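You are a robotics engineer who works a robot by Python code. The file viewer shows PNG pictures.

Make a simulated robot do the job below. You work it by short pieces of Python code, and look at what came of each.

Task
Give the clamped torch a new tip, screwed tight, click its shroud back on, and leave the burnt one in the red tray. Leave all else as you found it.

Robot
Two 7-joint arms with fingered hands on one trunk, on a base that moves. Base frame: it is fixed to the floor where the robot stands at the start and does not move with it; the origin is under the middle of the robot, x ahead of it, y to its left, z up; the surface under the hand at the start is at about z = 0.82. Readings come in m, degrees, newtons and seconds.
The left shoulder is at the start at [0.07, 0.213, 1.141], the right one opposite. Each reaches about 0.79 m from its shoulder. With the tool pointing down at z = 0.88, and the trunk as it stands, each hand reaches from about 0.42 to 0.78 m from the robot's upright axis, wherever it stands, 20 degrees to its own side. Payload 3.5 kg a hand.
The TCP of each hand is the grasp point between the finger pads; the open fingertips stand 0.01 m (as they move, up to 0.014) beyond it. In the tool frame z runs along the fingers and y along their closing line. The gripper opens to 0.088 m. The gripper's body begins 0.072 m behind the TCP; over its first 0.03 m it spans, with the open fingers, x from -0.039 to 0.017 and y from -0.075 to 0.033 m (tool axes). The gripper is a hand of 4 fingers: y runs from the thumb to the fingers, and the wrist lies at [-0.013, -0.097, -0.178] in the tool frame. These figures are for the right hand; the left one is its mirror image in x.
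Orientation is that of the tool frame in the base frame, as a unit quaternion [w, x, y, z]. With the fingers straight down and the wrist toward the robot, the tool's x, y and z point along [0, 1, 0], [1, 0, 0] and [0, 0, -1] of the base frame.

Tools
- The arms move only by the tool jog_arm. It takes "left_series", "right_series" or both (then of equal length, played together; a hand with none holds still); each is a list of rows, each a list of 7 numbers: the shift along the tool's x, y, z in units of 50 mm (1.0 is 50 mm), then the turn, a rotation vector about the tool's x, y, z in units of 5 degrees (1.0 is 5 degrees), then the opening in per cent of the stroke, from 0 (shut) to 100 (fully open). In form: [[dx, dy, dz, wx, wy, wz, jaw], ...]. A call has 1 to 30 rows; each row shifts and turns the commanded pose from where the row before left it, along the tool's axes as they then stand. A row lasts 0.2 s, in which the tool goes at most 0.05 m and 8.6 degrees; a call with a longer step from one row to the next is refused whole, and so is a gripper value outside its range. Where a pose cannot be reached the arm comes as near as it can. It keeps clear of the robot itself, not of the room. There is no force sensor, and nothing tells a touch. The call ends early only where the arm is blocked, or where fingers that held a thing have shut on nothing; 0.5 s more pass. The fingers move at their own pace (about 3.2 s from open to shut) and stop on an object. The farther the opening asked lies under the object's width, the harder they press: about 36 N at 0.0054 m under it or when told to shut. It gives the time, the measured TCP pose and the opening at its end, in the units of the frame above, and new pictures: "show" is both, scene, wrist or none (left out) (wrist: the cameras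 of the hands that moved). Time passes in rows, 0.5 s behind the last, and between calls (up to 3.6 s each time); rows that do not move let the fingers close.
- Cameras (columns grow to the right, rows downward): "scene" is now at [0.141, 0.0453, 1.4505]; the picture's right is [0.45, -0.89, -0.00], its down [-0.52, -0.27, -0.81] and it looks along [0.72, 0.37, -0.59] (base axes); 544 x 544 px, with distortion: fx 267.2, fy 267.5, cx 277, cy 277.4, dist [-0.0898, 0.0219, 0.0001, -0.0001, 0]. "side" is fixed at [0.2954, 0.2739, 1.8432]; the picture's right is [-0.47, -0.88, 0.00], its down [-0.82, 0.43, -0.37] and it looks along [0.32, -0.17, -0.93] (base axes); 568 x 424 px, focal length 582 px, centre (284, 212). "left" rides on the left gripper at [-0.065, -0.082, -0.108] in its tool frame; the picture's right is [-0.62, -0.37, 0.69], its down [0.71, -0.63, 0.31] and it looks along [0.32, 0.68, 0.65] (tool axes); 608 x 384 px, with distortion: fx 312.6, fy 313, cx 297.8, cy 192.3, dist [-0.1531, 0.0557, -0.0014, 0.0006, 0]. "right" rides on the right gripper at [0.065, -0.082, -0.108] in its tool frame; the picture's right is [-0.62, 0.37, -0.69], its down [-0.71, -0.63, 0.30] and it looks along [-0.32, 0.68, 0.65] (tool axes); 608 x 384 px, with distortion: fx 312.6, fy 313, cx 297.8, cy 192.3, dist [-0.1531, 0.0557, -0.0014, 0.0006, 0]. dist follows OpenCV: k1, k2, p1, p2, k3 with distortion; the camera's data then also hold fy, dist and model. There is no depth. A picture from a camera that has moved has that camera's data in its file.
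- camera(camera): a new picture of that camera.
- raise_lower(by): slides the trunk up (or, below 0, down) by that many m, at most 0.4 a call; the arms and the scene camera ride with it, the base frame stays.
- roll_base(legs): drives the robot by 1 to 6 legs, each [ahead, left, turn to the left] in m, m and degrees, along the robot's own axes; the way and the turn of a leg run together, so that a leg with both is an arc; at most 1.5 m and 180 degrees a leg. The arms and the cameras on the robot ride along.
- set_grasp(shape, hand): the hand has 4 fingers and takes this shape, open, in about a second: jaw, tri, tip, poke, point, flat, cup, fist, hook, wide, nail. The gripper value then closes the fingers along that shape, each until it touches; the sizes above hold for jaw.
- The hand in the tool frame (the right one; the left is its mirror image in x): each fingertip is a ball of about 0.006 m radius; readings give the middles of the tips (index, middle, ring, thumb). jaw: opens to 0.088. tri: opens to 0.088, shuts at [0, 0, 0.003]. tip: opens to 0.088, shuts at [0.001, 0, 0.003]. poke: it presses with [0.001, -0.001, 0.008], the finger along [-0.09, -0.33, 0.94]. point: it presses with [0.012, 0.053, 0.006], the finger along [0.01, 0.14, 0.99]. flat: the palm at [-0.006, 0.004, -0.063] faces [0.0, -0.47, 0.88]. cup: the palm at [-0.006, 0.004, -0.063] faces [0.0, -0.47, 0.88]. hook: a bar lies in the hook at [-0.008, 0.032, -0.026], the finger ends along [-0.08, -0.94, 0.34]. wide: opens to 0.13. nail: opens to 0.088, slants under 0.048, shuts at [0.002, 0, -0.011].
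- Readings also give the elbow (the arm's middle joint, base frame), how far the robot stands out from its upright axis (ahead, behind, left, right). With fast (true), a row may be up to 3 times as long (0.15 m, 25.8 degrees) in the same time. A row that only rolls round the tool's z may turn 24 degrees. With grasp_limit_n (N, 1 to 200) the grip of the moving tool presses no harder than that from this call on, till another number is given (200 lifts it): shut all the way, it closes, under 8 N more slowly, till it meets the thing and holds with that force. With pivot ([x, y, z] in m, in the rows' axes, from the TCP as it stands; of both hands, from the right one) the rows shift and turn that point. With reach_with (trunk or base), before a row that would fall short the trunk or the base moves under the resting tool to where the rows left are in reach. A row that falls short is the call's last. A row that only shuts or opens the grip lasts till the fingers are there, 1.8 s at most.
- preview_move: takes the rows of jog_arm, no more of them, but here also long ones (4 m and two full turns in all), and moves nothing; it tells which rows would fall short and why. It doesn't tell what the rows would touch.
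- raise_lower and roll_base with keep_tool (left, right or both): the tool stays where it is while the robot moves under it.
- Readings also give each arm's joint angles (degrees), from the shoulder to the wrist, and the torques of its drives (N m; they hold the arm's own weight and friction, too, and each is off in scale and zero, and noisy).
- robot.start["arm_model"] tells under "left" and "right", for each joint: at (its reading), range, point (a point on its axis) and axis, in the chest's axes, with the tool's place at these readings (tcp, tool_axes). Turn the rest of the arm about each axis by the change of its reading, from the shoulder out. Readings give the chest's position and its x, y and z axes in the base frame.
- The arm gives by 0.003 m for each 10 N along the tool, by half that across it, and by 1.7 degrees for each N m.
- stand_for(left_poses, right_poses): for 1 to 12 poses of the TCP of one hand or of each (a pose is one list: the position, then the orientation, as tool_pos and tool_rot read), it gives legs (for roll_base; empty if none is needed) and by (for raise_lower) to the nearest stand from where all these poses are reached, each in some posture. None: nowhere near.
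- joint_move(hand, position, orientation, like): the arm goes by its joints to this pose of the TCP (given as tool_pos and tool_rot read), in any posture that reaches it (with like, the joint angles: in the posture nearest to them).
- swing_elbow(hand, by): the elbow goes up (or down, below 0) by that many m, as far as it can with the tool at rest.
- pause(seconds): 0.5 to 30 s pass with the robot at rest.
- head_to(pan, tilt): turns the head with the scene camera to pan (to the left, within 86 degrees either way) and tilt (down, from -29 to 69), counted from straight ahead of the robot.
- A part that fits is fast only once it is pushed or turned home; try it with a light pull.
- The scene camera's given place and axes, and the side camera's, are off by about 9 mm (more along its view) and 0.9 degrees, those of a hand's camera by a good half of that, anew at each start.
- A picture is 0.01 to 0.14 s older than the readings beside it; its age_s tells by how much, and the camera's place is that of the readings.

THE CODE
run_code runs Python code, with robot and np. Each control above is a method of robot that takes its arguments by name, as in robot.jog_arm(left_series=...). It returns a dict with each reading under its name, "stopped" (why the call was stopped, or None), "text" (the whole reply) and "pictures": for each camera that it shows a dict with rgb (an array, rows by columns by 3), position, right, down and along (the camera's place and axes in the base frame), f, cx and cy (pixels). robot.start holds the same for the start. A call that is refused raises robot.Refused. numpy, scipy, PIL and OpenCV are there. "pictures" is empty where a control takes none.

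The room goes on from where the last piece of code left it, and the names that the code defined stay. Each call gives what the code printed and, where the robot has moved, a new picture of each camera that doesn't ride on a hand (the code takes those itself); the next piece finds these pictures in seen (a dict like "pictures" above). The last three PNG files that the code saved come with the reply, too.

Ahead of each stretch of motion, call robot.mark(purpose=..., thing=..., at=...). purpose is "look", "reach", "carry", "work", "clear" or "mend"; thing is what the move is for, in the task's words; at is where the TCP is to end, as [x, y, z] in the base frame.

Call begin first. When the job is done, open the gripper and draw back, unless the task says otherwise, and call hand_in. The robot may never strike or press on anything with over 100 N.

Request:
begin()

```text
The code runs in /workdir/runs/start0.
t: 0.0
left_tool_pos: [0.4198, 0.374, 1.168]
left_tool_rot: [-0.001, 0.707, 0.707, -0.001]
left_opening: 0.0877
left_shape: jaw
left_fingertips: [[-0.0051, 0.0487, 0.0018], [0.0097, 0.0504, 0.0028], [0.0227, 0.0499, 0.0001], [0.0004, -0.0509, 0.0015]]
left_joint angles: [164.4, -11.0, -62.4, 111.2, -58.6, -27.3, -8.8]
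left_joint torques: [6.75, -2.42, -1.61, -4.95, -0.05, 0.48, -0.03]
left_elbow: [0.1621, 0.1804, 1.4222]
right_tool_pos: [0.5458, -0.0992, 1.1808]
right_tool_rot: [-0.001, 0.707, 0.707, 0.0]
right_opening: 0.0876
right_shape: jaw
right_fingertips: [[0.0048, 0.0493, 0.0019], [-0.0094, 0.0502, 0.0024], [-0.0226, 0.05, -0.0002], [0.0003, -0.0504, 0.0012]]
right_joint angles: [154.1, 12.0, 46.9, 88.0, 53.7, -27.5, -15.2]
right_joint torques: [11.71, 3.61, 3.96, -5.18, -0.14, 0.51, 0.05]
right_elbow: [0.2154, -0.2532, 1.3954]
trunk travel left (down, up): [-0.704, 0.136]
robot x, y, heading: [-0.002, -0.0013, 0.1]
stands out: [0.61, 0.265, 0.427, 0.325]
chest position: [0.0038, 0.0014, 1.1398]
chest axes: [[1.0, 0.0, -0.0026], [0.0, 1.0, -0.0005], [0.0026, 0.0005, 1.0]]
head pan, tilt: [27.0, 35.7]
at 0 s; pictures: scene, side
```

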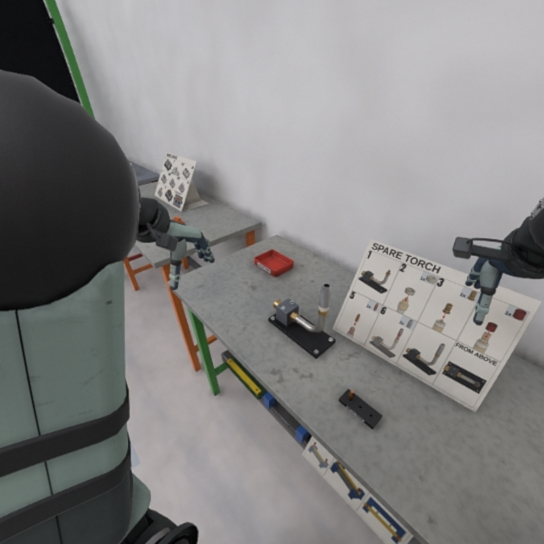

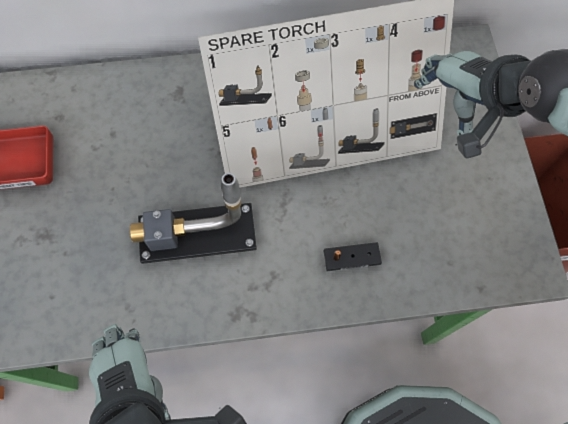

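```python
import cv2, json
from PIL import Image
print(robot.start.keys())
for k,p in robot.start['pictures'].items():
    print(k,{a:b for a,b in p.items() if a!='rgb'})
print(robot.start['arm_model'])
def crop(p,box,s,name):
    im=p['rgb'] if isinstance(p,dict) else p
    x0,y0,x1,y1=box
    c=cv2.resize(im[y0:y1,x0:x1],None,fx=s,fy=s,interpolation=cv2.INTER_CUBIC)
    Image.fromarray(c).save(name)
P0=robot.start['pictures']
crop(P0['side'],(190,0,460,190),4,'a.png')
crop(P0['side'],(110,150,400,290),4,'b.png')
crop(P0['scene'],(240,230,544,440),4,'c.png')
```

```text
dict_keys(['stopped', 'text', 't', 'left_tool_pos', 'left_tool_rot', 'left_opening', 'left_shape', 'left_fingertips', 'left_joint angles', 'left_joint torques', 'left_elbow', 'right_tool_pos', 'right_tool_rot', 'right_opening', 'right_shape', 'right_fingertips', 'right_joint angles', 'right_joint torques', 'right_elbow', 'trunk travel left (down, up)', 'robot x, y, heading', 'stands out', 'chest position', 'chest axes', 'head pan, tilt', 'pictures', 'arm_model'])
scene {'position': array([0.141 , 0.0453, 1.4505]), 'right': array([ 4.546e-01, -8.907e-01, -7.000e-04]), 'down': array([-0.5221, -0.2658, -0.8104]), 'along': array([ 0.7217,  0.3687, -0.5859]), 'f': 267.2, 'cx': 277.0, 'cy': 277.4, 'fy': 267.5, 'dist': array([-0.0898,  0.0219,  0.0001, -0.0001,  0.    ]), 'model': 'radial', 'age_s': 0.024}
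right {'position': array([ 0.4658, -0.0339,  1.2887]), 'right': array([ 0.369 , -0.6197,  0.6926]), 'down': array([-0.6305, -0.7144, -0.3034]), 'along': array([ 0.6828, -0.3249, -0.6544]), 'f': 312.6, 'cx': 297.8, 'cy': 192.3, 'fy': 313.0, 'dist': array([-0.1531,  0.0557, -0.0014,  0.0006,  0.    ]), 'model': 'radial', 'age_s': 0.048}
left {'position': array([0.3382, 0.3102, 1.2749]), 'right': array([-0.3686, -0.6206, -0.692 ]), 'down': array([-0.6305,  0.714 , -0.3045]), 'along': array([ 0.6831,  0.3241, -0.6545]), 'f': 312.6, 'cx': 297.8, 'cy': 192.3, 'fy': 313.0, 'dist': array([-0.1531,  0.0557, -0.0014,  0.0006,  0.    ]), 'model': 'radial', 'age_s': 0.036}
side {'position': array([0.2954, 0.2739, 1.8432]), 'right': array([-0.4662, -0.8847,  0.    ]), 'down': array([-0.8234,  0.4339, -0.3656]), 'along': array([ 0.3235, -0.1705, -0.9308]), 'f': 582.5, 'cx': 284.0, 'cy': 212.0, 'age_s': 0.114}
{'left': {'at': [164.38, -10.99, -62.41, 111.16, -58.61, -27.3, -8.81], 'range': [[-66.0, 170.0], [-23.0, 147.0], [-147.0, 147.0], [2.0, 144.0], [-84.0, 84.0], [-115.0, 115.0], [-172.0, 172.0]], 'point': [[0.0671, 0.1448, 0.0004], [0.0671, 0.2123, 0.0004], [0.0903, 0.1954, 0.0842], [0.1586, 0.1811, 0.2807], [0.2514, 0.3801, 0.2392], [0.3164, 0.3852, 0.2079], [0.3496, 0.3852, 0.1641]], 'axis': [[0.0, -1.0, -0.0005], [-0.9638, -0.0001, 0.2667], [-0.2618, 0.1912, -0.946], [-0.8306, 0.4545, 0.3217], [0.4216, 0.1357, 0.8966], [0.1219, -0.9882, 0.0922], [-0.6051, -0.0004, 0.7962]], 'slides': [False, False, False, False, False, False, False], 'tcp': [0.414, 0.3726, 0.0305], 'tool_axes': [[-0.0001, 1.0, 0.0004], [1.0, 0.0001, 0.0041], [0.0041, 0.0004, -1.0]]}, 'right': {'at': [154.09, 11.99, 46.88, 88.05, 53.72, -27.53, -15.16], 'range': [[-66.0, 170.0], [-23.0, 147.0], [-147.0, 147.0],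 [2.0, 144.0], [-84.0, 84.0], [-115.0, 115.0], [-172.0, 172.0]], 'point': [[0.0671, -0.146, 0.0003], [0.0671, -0.2135, 0.0002], [0.1047, -0.2319, 0.0782], [0.2123, -0.2542, 0.2555], [0.378, -0.1044, 0.2523], [0.4425, -0.1131, 0.2207], [0.4758, -0.1131, 0.1769]], 'axis': [[0.0, -1.0, -0.0005], [0.9006, 0.0002, -0.4347], [0.4253, -0.2081, 0.8808], [-0.5957, 0.6684, 0.4455], [-0.4018, 0.2323, -0.8858], [-0.2082, -0.9651, -0.1587], [0.605, 0.0004, -0.7962]], 'slides': [False, False, False, False, False, False, False], 'tcp': [0.5401, -0.1004, 0.0433], 'tool_axes': [[-0.0001, 1.0, 0.0005], [1.0, 0.0001, 0.004], [0.004, 0.0005, -1.0]]}}
at 0 s; pictures: a.png, b.png, c.png
```

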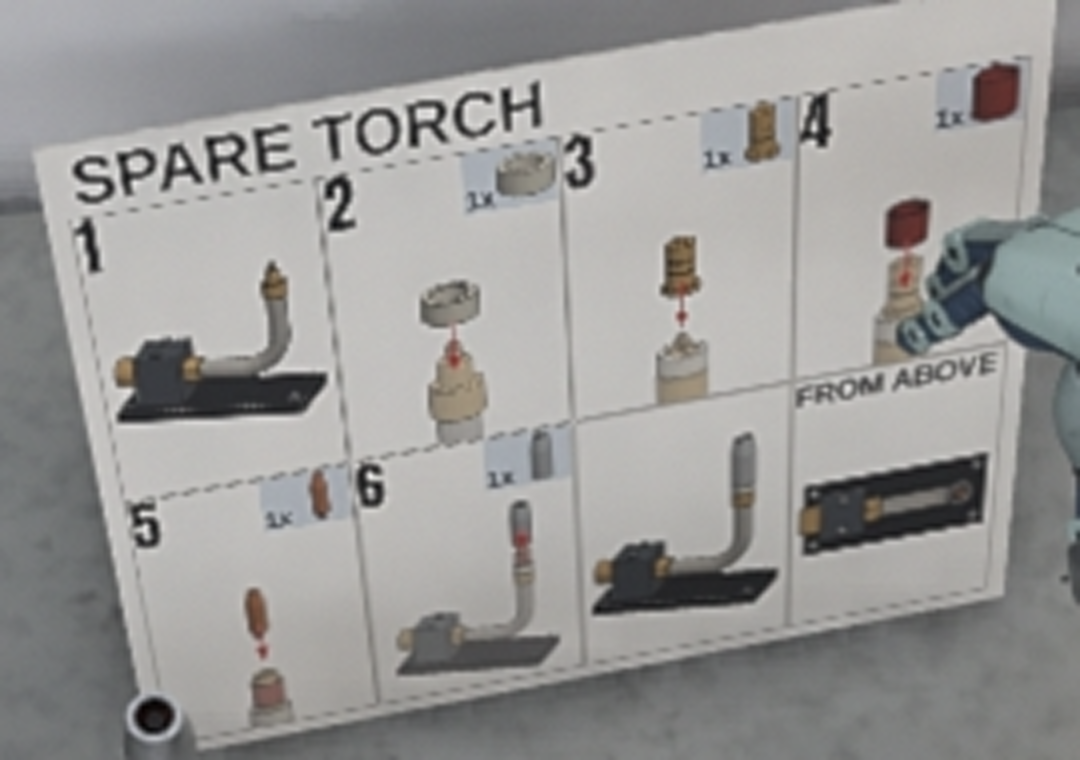

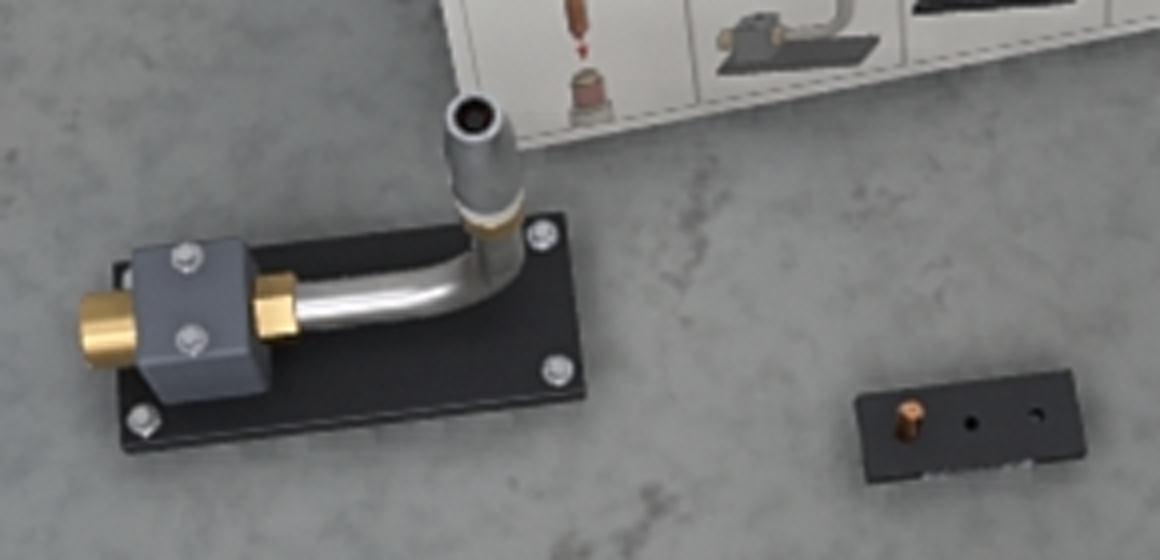

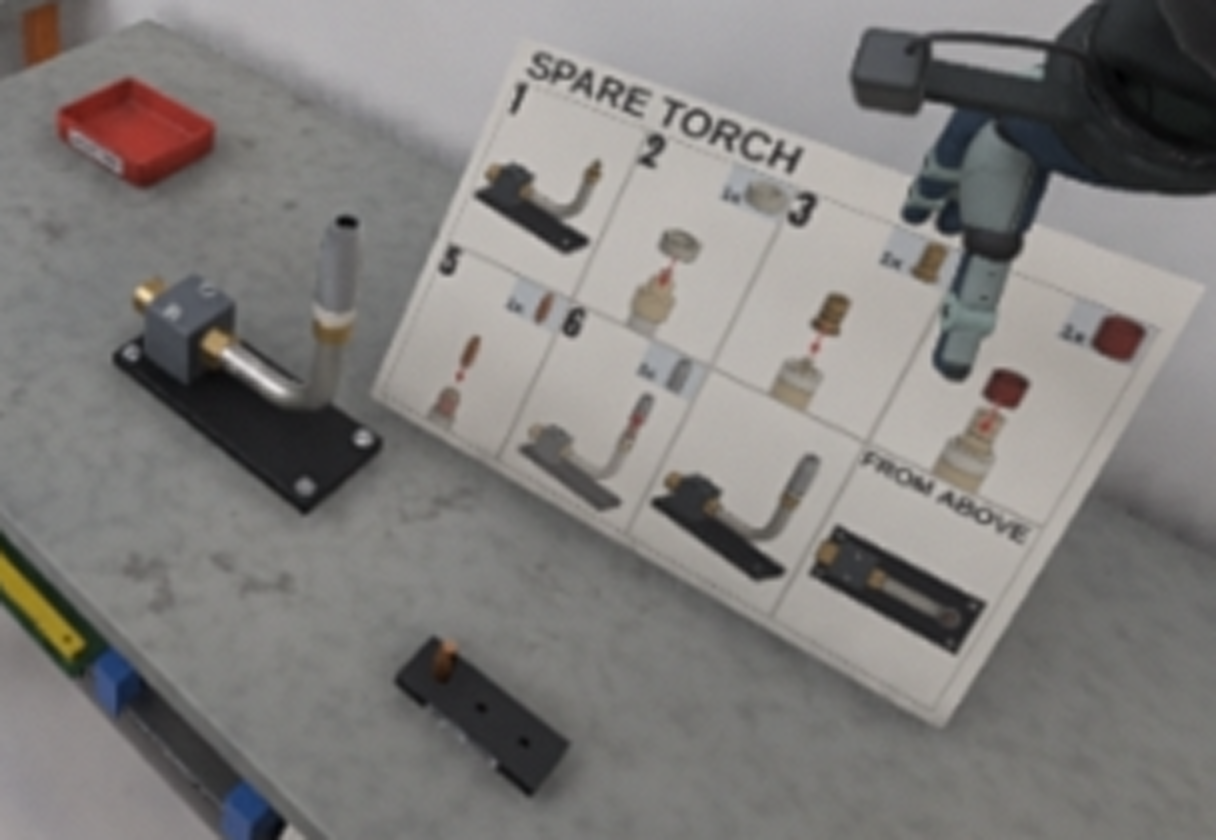

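```python
crop(P0['left'],(0,0,608,384),2,'a.png')
crop(P0['right'],(0,0,608,384),2,'b.png')
crop(P0['scene'],(0,0,544,544),2,'c.png')
```

```text
at 0 s; pictures: a.png, b.png, c.png
```

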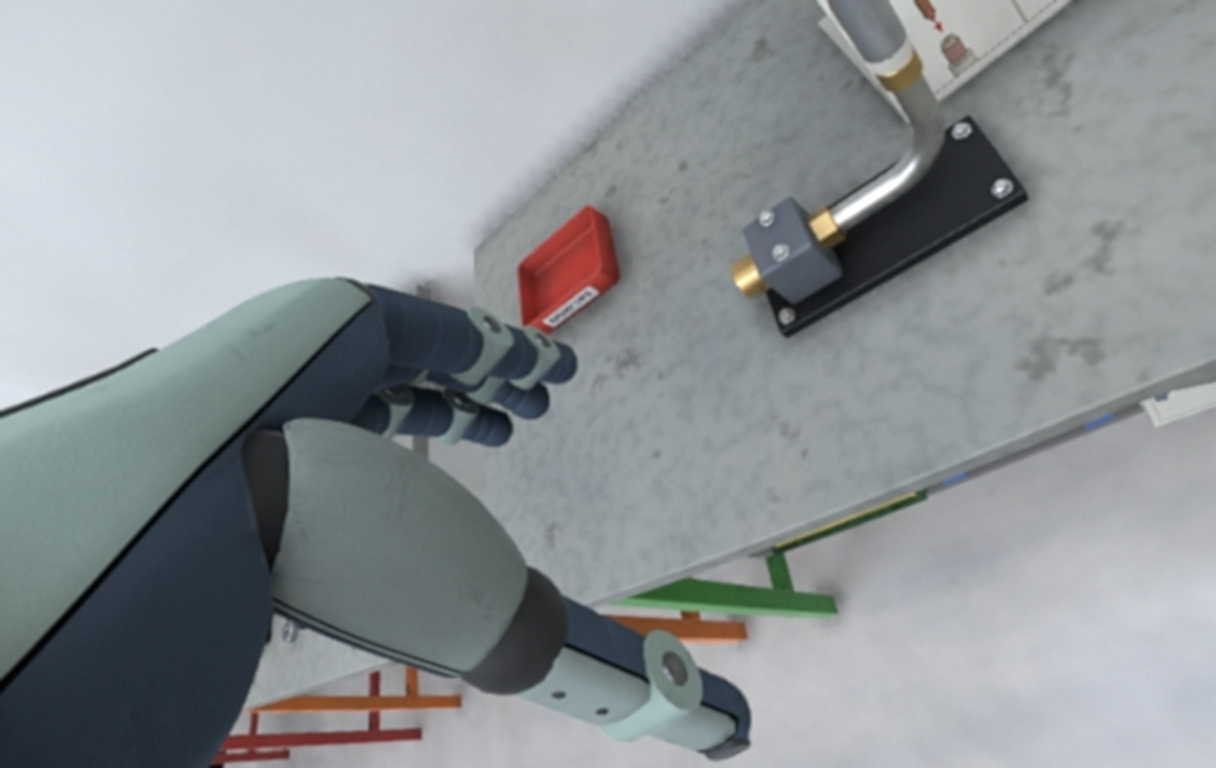

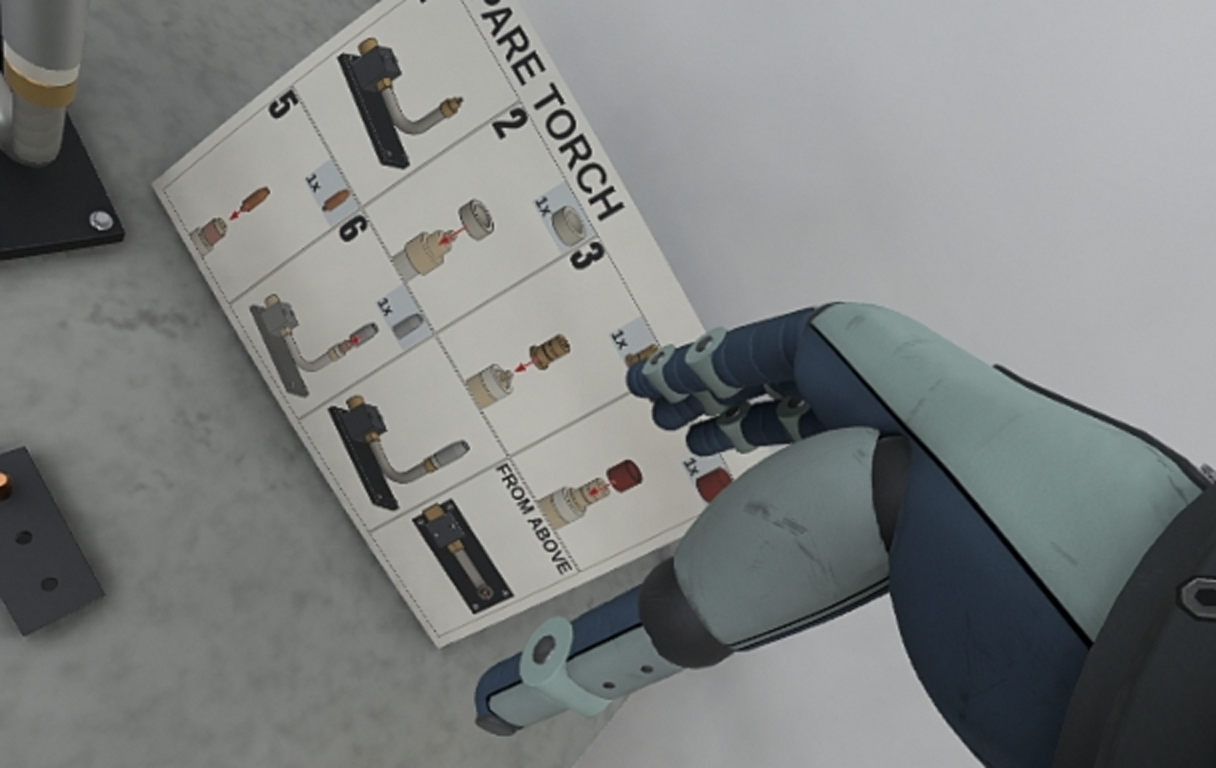

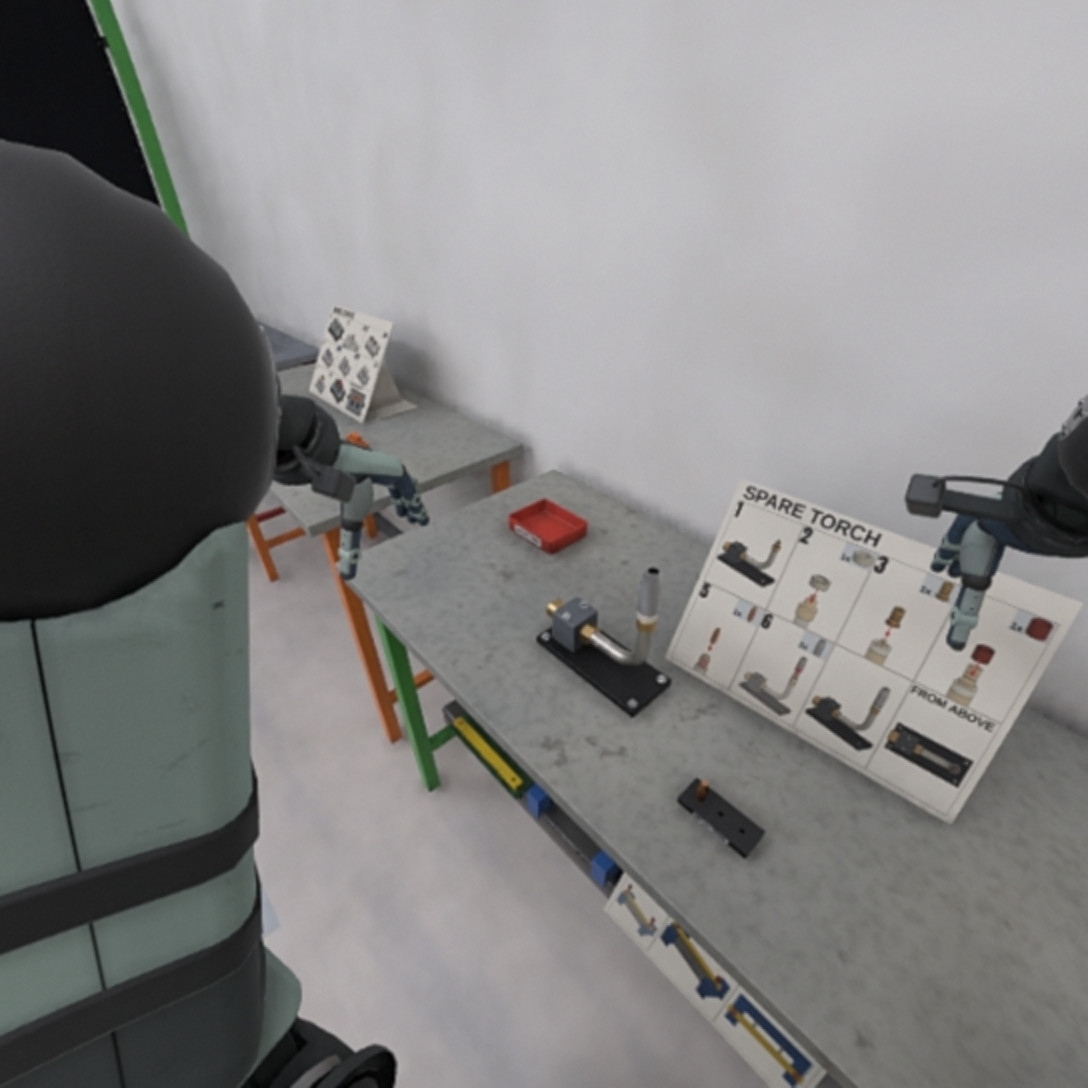

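```python
from scipy.spatial.transform import Rotation as Rot
from scipy.optimize import least_squares
def Kof(p):
    return np.array([[p['f'],0,p['cx']],[0,p.get('fy',p['f']),p['cy']],[0,0,1.]]), np.array(p.get('dist',np.zeros(5)),float)
def Rof(p):
    R=np.array([p['right'],p['down'],p['along']],float).T
    u,s,vt=np.linalg.svd(R); return u@vt
def ray(p,uv):
    K,d=Kof(p)
    n=cv2.undistortPointsIter(np.array([[uv]],float),K,d,None,None,(3,100,1e-10))[0,0]
    v=Rof(p)@np.array([n[0],n[1],1.]); return np.array(p['position'],float),v/np.linalg.norm(v)
def proj(p,X):
    K,d=Kof(p); X=np.atleast_2d(X)
    c=(X-p['position'])@Rof(p)
    uv,_=cv2.projectPoints(c.reshape(-1,1,3),np.zeros(3),np.zeros(3),K,d)
    return uv.reshape(-1,2).squeeze()
def onz(p,uv,z):
    o,v=ray(p,uv); return o+v*(z-o[2])/v[2]
def tri(obs):
    A=np.zeros((3,3));b=np.zeros(3)
    for p,uv in obs:
        o,v=ray(p,uv);M=np.eye(3)-np.outer(v,v);A+=M;b+=M@o
    X=np.linalg.solve(A,b)
    return X,[np.round(proj(p,X)-uv,1) for p,uv in obs]
def gcrop(p,box,s,name=None,step=10,pts=None,gam=1.0):
    im=p['rgb'] if isinstance(p,dict) else p
    x0,y0,x1,y1=box
    c=cv2.resize(im[y0:y1,x0:x1],None,fx=s,fy=s,interpolation=cv2.INTER_CUBIC)
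    if gam!=1: c=(255*(c/255.)**gam).astype(np.uint8)
    c=np.ascontiguousarray(c)
    for x in range((x0+step-1)//step*step,x1,step):
        X=int((x-x0+.5)*s); cv2.line(c,(X,0),(X,8),(255,255,0),1); cv2.putText(c,str(x),(X-12,20),0,.4,(255,255,0),1)
        for y in range((y0+step-1)//step*step,y1,step):
            Y=int((y-y0+.5)*s); cv2.circle(c,(X,Y),1,(0,255,255),-1)
    for y in range((y0+step-1)//step*step,y1,step):
        Y=int((y-y0+.5)*s); cv2.line(c,(0,Y),(8,Y),(255,255,0),1); cv2.putText(c,str(y),(10,Y+4),0,.4,(255,255,0),1)
    if pts is not None:
        for u,v in np.atleast_2d(pts):
            cv2.circle(c,(int(round((u-x0+.5)*s)),int(round((v-y0+.5)*s))),2,(255,0,255),-1)
    if name: Image.fromarray(c).save(name)
    return c
gcrop(P0['side'],(120,165,270,275),8,'a.png')
gcrop(P0['scene'],(260,275,350,365),11,'b.png')
gcrop(P0['left'],(355,0,530,180),6,'c.png')
```

```text
at 0 s; pictures: a.png, b.png, c.png
```

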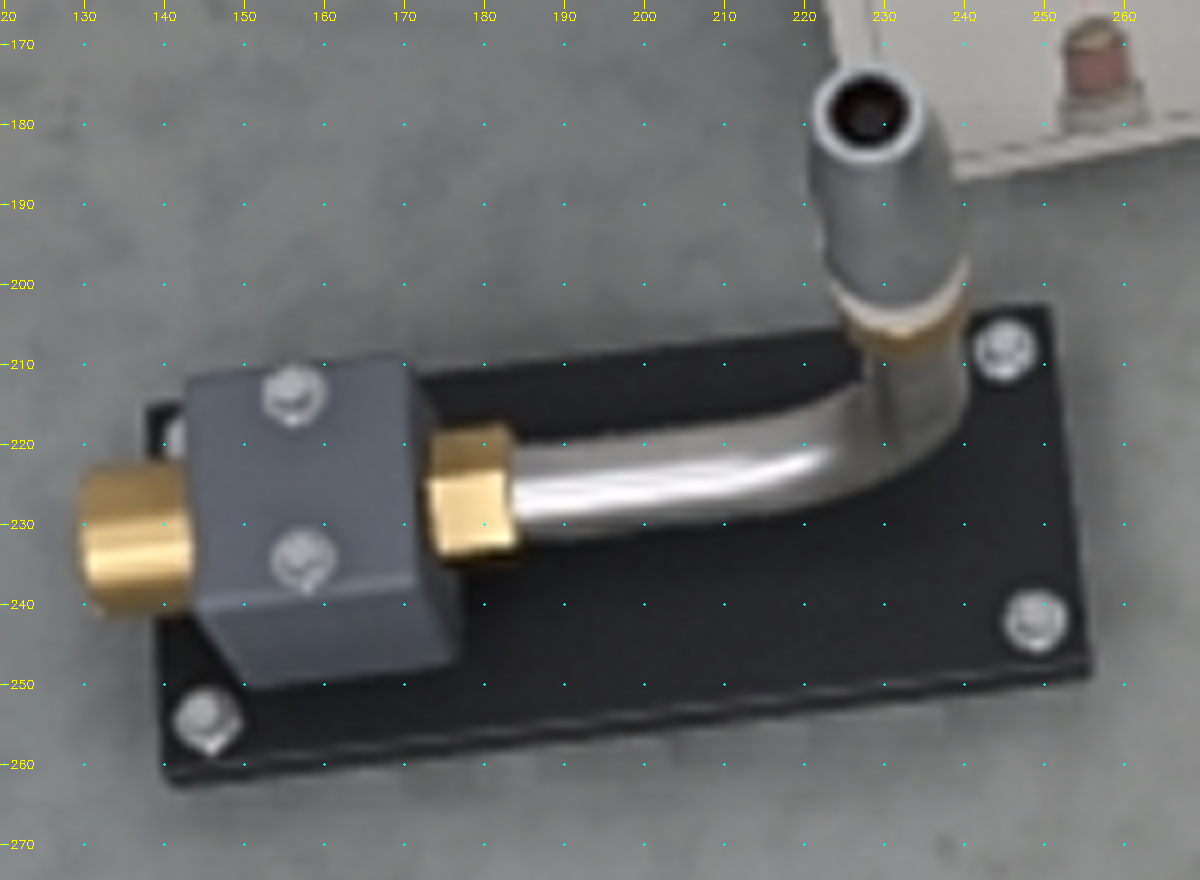

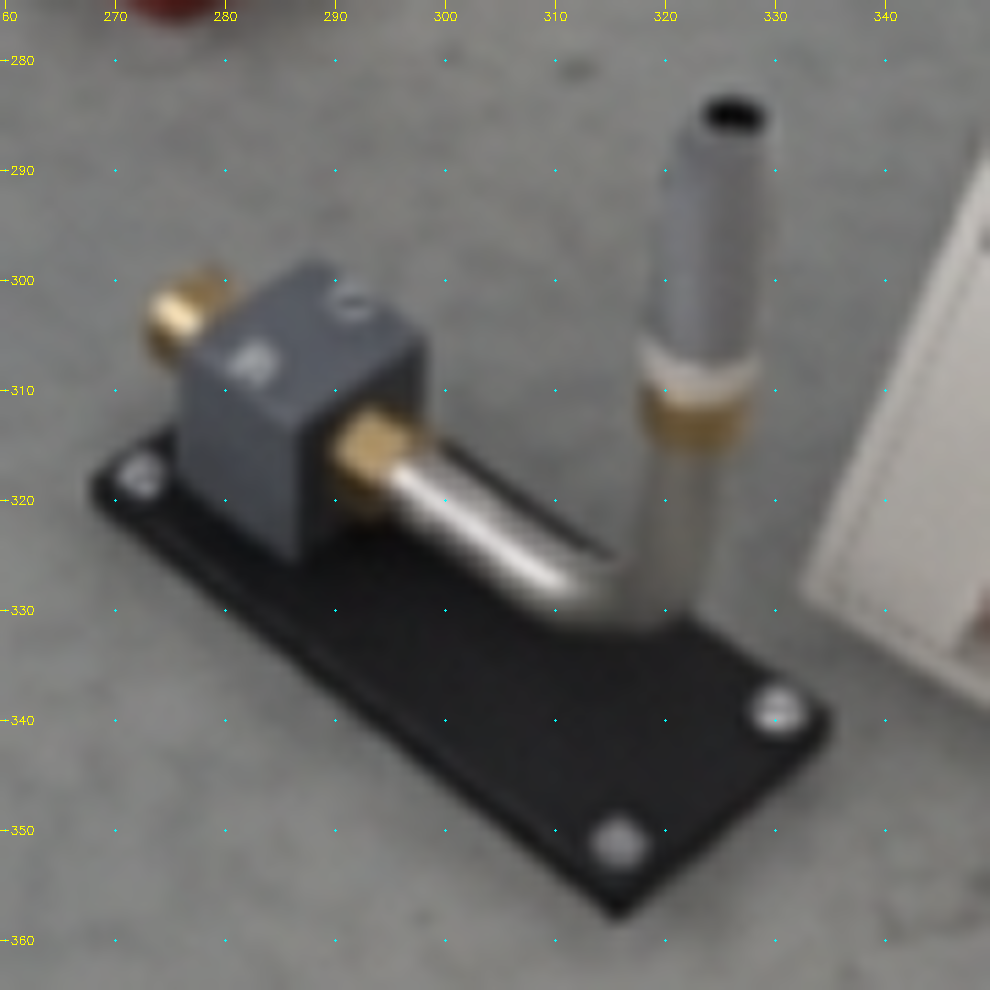

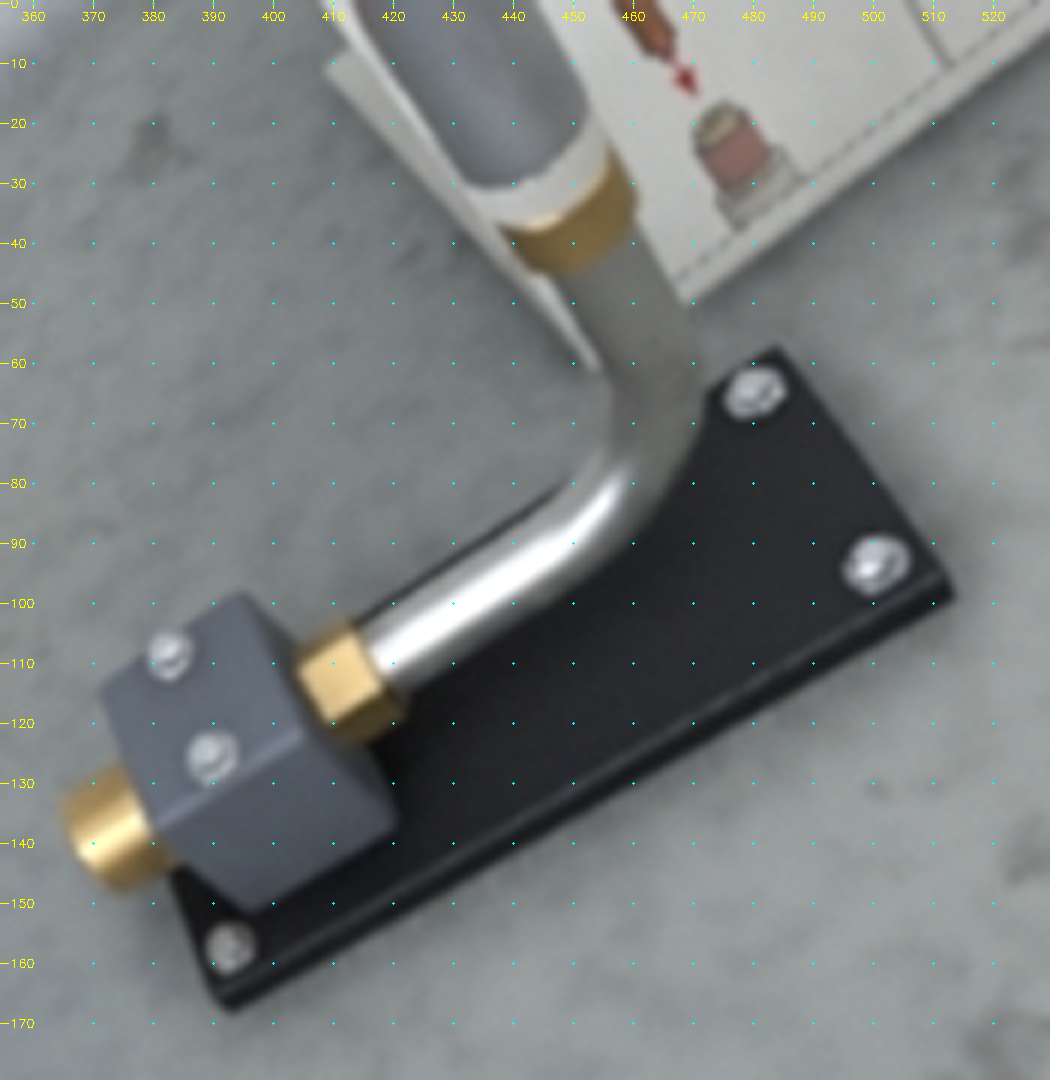

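```python
a=gcrop(P0['side'],(315,230,395,280),8); b=gcrop(P0['scene'],(330,380,410,430),8)
c=gcrop(P0['side'],(0,118,80,198),8); d=gcrop(P0['scene'],(235,225,315,305),8)
Image.fromarray(np.vstack([np.hstack([a,b]),np.hstack([c,d])])).save('a.png')
a=gcrop(P0['right'],(0,0,100,140),6); b=gcrop(P0['right'],(0,200,100,340),6)
Image.fromarray(np.hstack([a,b])).save('b.png')
gcrop(P0['right'],(80,40,380,290),4,'c.png',step=50)
```

```text
at 0 s; pictures: a.png, b.png, c.png
```

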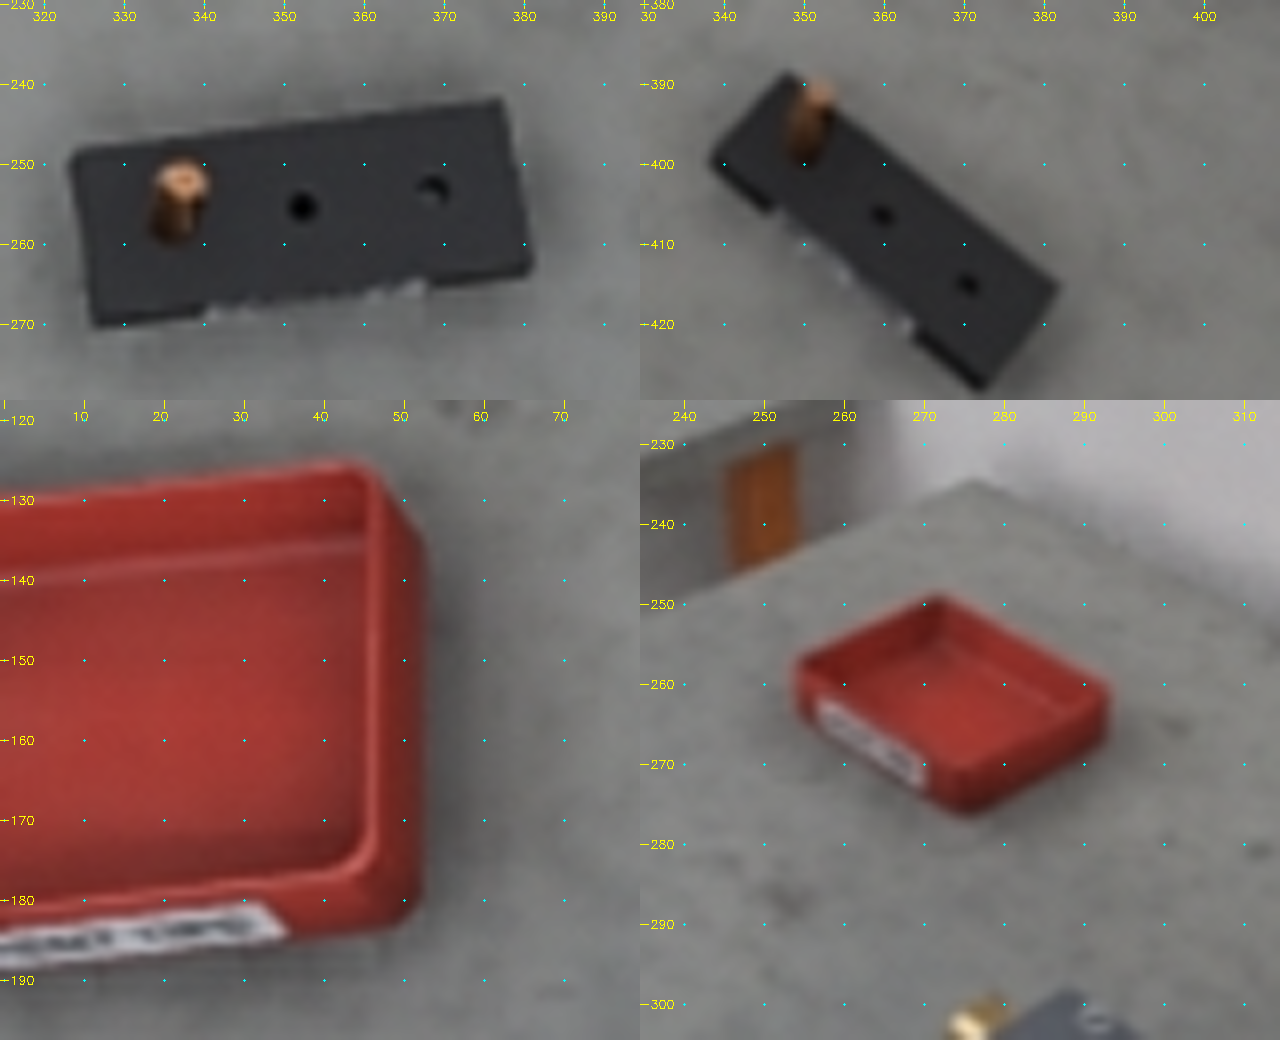

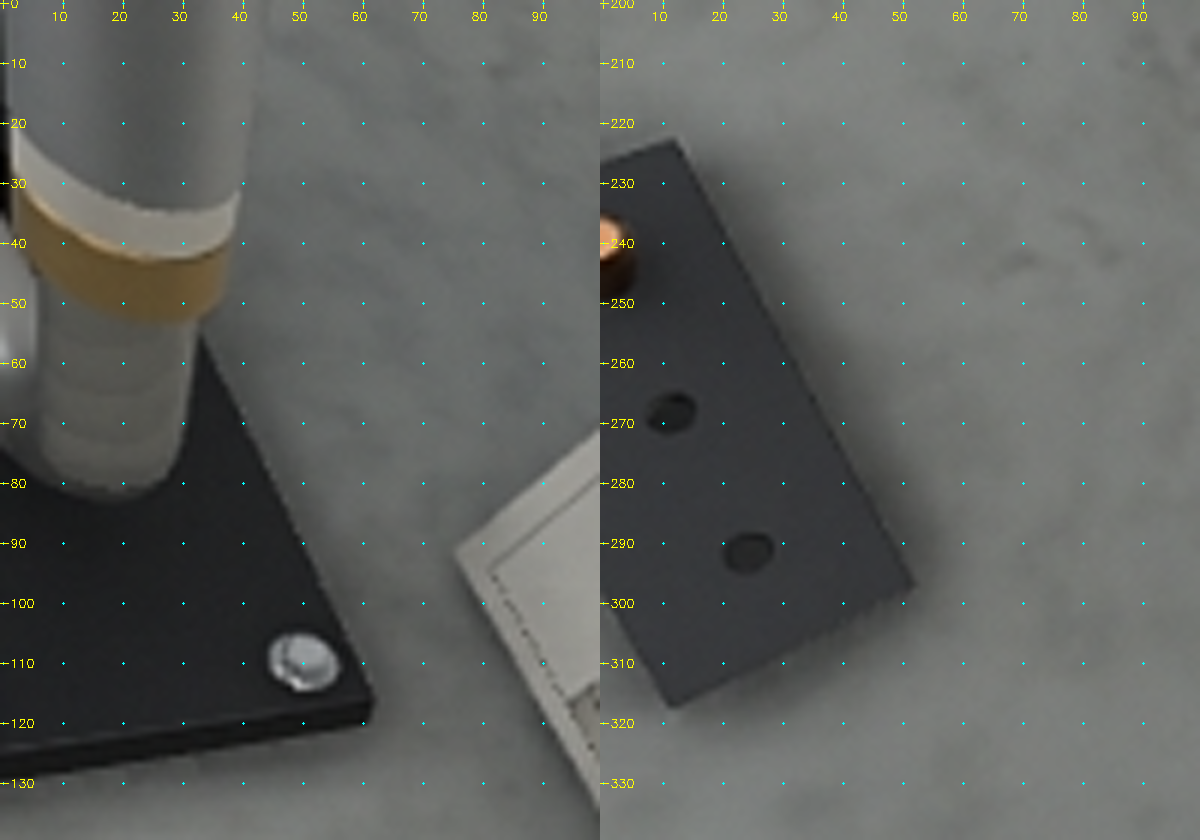

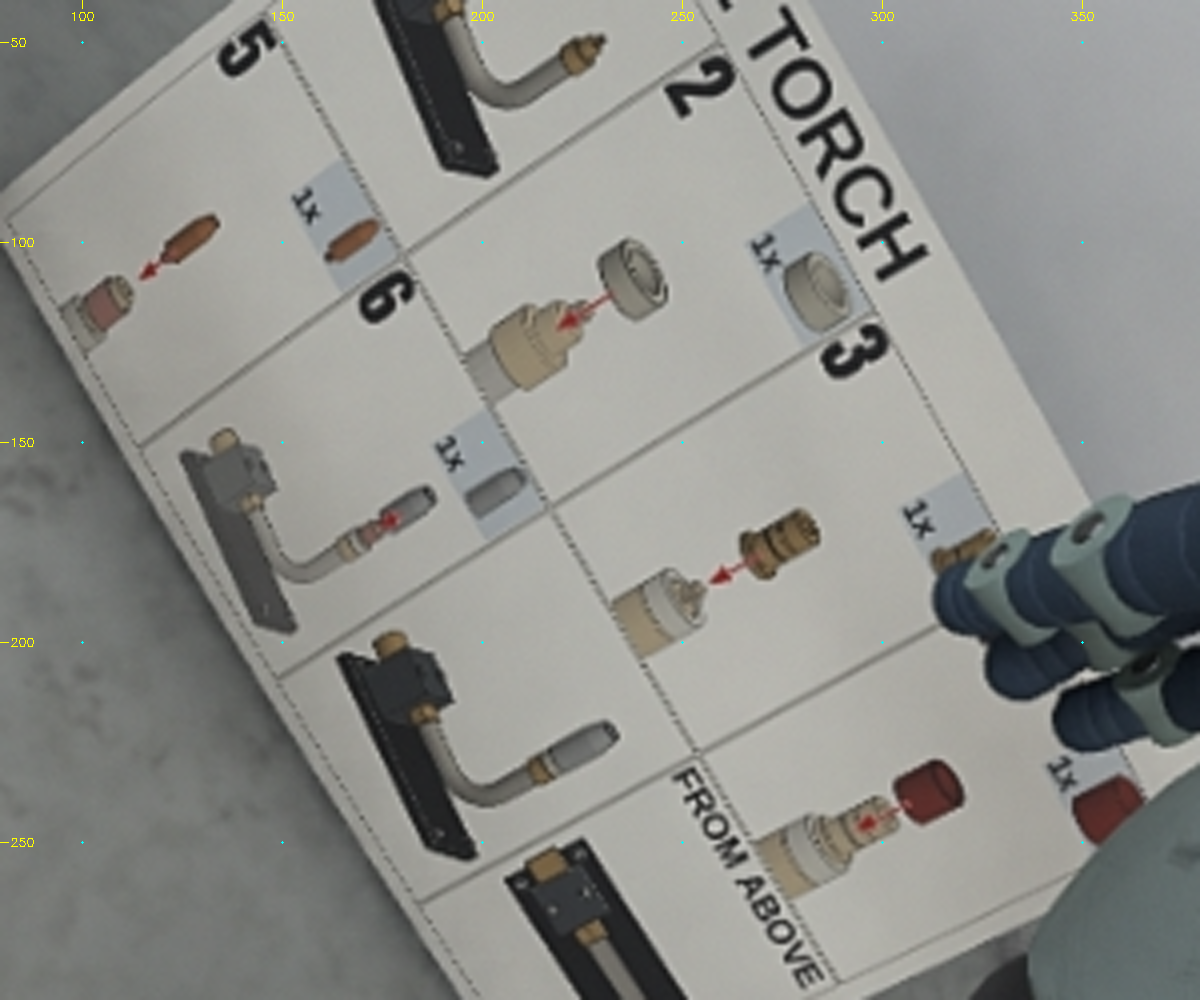

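```python
VIEWS={'side0':('side',P0['side']),'scene0':('scene',P0['scene']),'left0':('left',P0['left']),'right0':('right',P0['right'])}
OBS={
'sFR':{'side0':(244.9,208.2),'scene0':(330.2,339.0),'left0':(480.2,64.7),'right0':(50.2,109.6)},
'sNR':{'side0':(248.9,242.0),'scene0':(315.8,351.1),'left0':(500.5,93.5)},
'sNL':{'side0':(145.4,254.5),'scene0':(272.3,317.8),'left0':(392.8,157.3)},
'cF':{'side0':(156.2,213.8),'scene0':(291.5,301.9),'left0':(382.6,108.7)},
'cN':{'side0':(157.3,234.4),'scene0':(282.5,307.5),'left0':(389.8,125.6)},
'top':{'side0':(228.0,178.4),'scene0':(326.2,285.0)},
'h2':{'side0':(352.3,255.3),'scene0':(359.8,406.4),'right0':(11.4,268.3)},
'h3':{'side0':(368.5,253.2),'scene0':(370.4,415.0),'right0':(24.3,291.6)},
'ntop':{'side0':(337.4,252.0),'scene0':(352,391.3)},
'bFR':{'side0':(377.2,241.8),'scene0':(382.2,415.2),'right0':(52.2,297.0)},
'bFL':{'side0':(323.0,248.2),'scene0':(347.8,388.2),'right0':(12.2,222.6)},
'cardBL':{'scene0':(332.3,328.4),'right0':(75.2,91.5)},
'cardBR':{'scene0':(475,411),'right0':(219.5,323),'side0':(441,148.5)},
}
for k,o in OBS.items():
    X,r=tri([(VIEWS[v][1],np.array(uv)) for v,uv in o.items()]); print(k,X.round(4),r)
CORR={c:np.zeros(6) for c in ['side','scene','left','right']}
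def corr(p,c):
    c=CORR[c] if isinstance(c,str) else c
    R=Rof(p); q=dict(p); q['position']=np.array(p['position'])+R@c[:3]
    R2=R@Rot.from_rotvec(c[3:]).as_matrix(); q['right'],q['down'],q['along']=R2.T
    return q
gcrop(P0['left'],(200,140,400,384),4,'a.png')
gcrop(P0['right'],(220,140,420,384),4,'b.png')
def Rq(q): return Rot.from_quat([q[1],q[2],q[3],q[0]]).as_matrix()
def tips(r,h): return np.array(r[h+'_tool_pos'])+np.array(r[h+'_fingertips'])@Rq(r[h+'_tool_rot']).T
S0=robot.start
a=gcrop(P0['left'],(200,140,400,384),4,pts=proj(P0['left'],tips(S0,'left')))
b=gcrop(P0['right'],(220,140,420,384),4,pts=proj(P0['right'],tips(S0,'right')))
Image.fromarray(np.hstack([a,b])).save('a.png')
a=gcrop(P0['scene'],(150,220,230,300),8,pts=proj(P0['scene'],tips(S0,'left')))
b=gcrop(P0['scene'],(440,250,520,330),8,pts=proj(P0['scene'],tips(S0,'right')))
c=gcrop(P0['side'],(80,310,160,390),8,pts=proj(P0['side'],tips(S0,'left')))
d=gcrop(P0['side'],(405,50,485,130),8,pts=proj(P0['side'],tips(S0,'right')))
Image.fromarray(np.vstack([np.hstack([a,b]),np.hstack([c,d])])).save('b.png')
```

```text
sFR [0.6845 0.1409 0.8301] [array([ 5.1, -0.3]), array([1.1, 3.3]), array([-6. ,  1.3]), array([-2. , -7.3])]
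sNR [0.6148 0.1684 0.8456] [array([4.2, 1.1]), array([-0.9,  1.4]), array([-7.8, -1.3])]
sNL [0.6886 0.344  0.8313] [array([ 3.4, -0.3]), array([-0.4,  1.6]), array([-5.5, -0.3])]
cF [0.7259 0.2942 0.8911] [array([ 3.2, -0.4]), array([-0.4,  1.5]), array([-5.2,  0. ])]
cN [0.6891 0.3076 0.8915] [array([ 3.3, -0.2]), array([-0.3,  1.5]), array([-5.7, -0.1])]
top [0.6589 0.1759 1.0503] [array([ 0.7, -1.1]), array([-0.8,  0.2])]
h2 [0.5136 0.0122 0.8339] [array([ 3.4, -1.4]), array([0.8, 2.9]), array([-3.1, -9.8])]
h3 [ 0.5024 -0.0154  0.8367] [array([ 3.7, -1.4]), array([0.9, 2.7]), array([-3.6, -9.8])]
ntop [0.5249 0.0458 0.8707] [array([ 0.8, -1.3]), array([-1.1,  0.2])]
bFR [ 0.5134 -0.0404  0.8381] [array([ 3.8, -1.4]), array([1. , 2.5]), array([-3.9, -9.3])]
bFL [0.5518 0.0516 0.8269] [array([ 3.1, -1.2]), array([0.6, 3.1]), array([-2. , -9.8])]
cardBL [0.7346 0.1479 0.8271] [array([1.7, 2.6]), array([-1.1, -6.7])]
cardBR [ 0.6095 -0.2365  0.8573] [array([1.5, 0.3]), array([-2.9, -5.7]), array([3.6, 0.5])]
at 0 s; pictures: a.png, b.png
```

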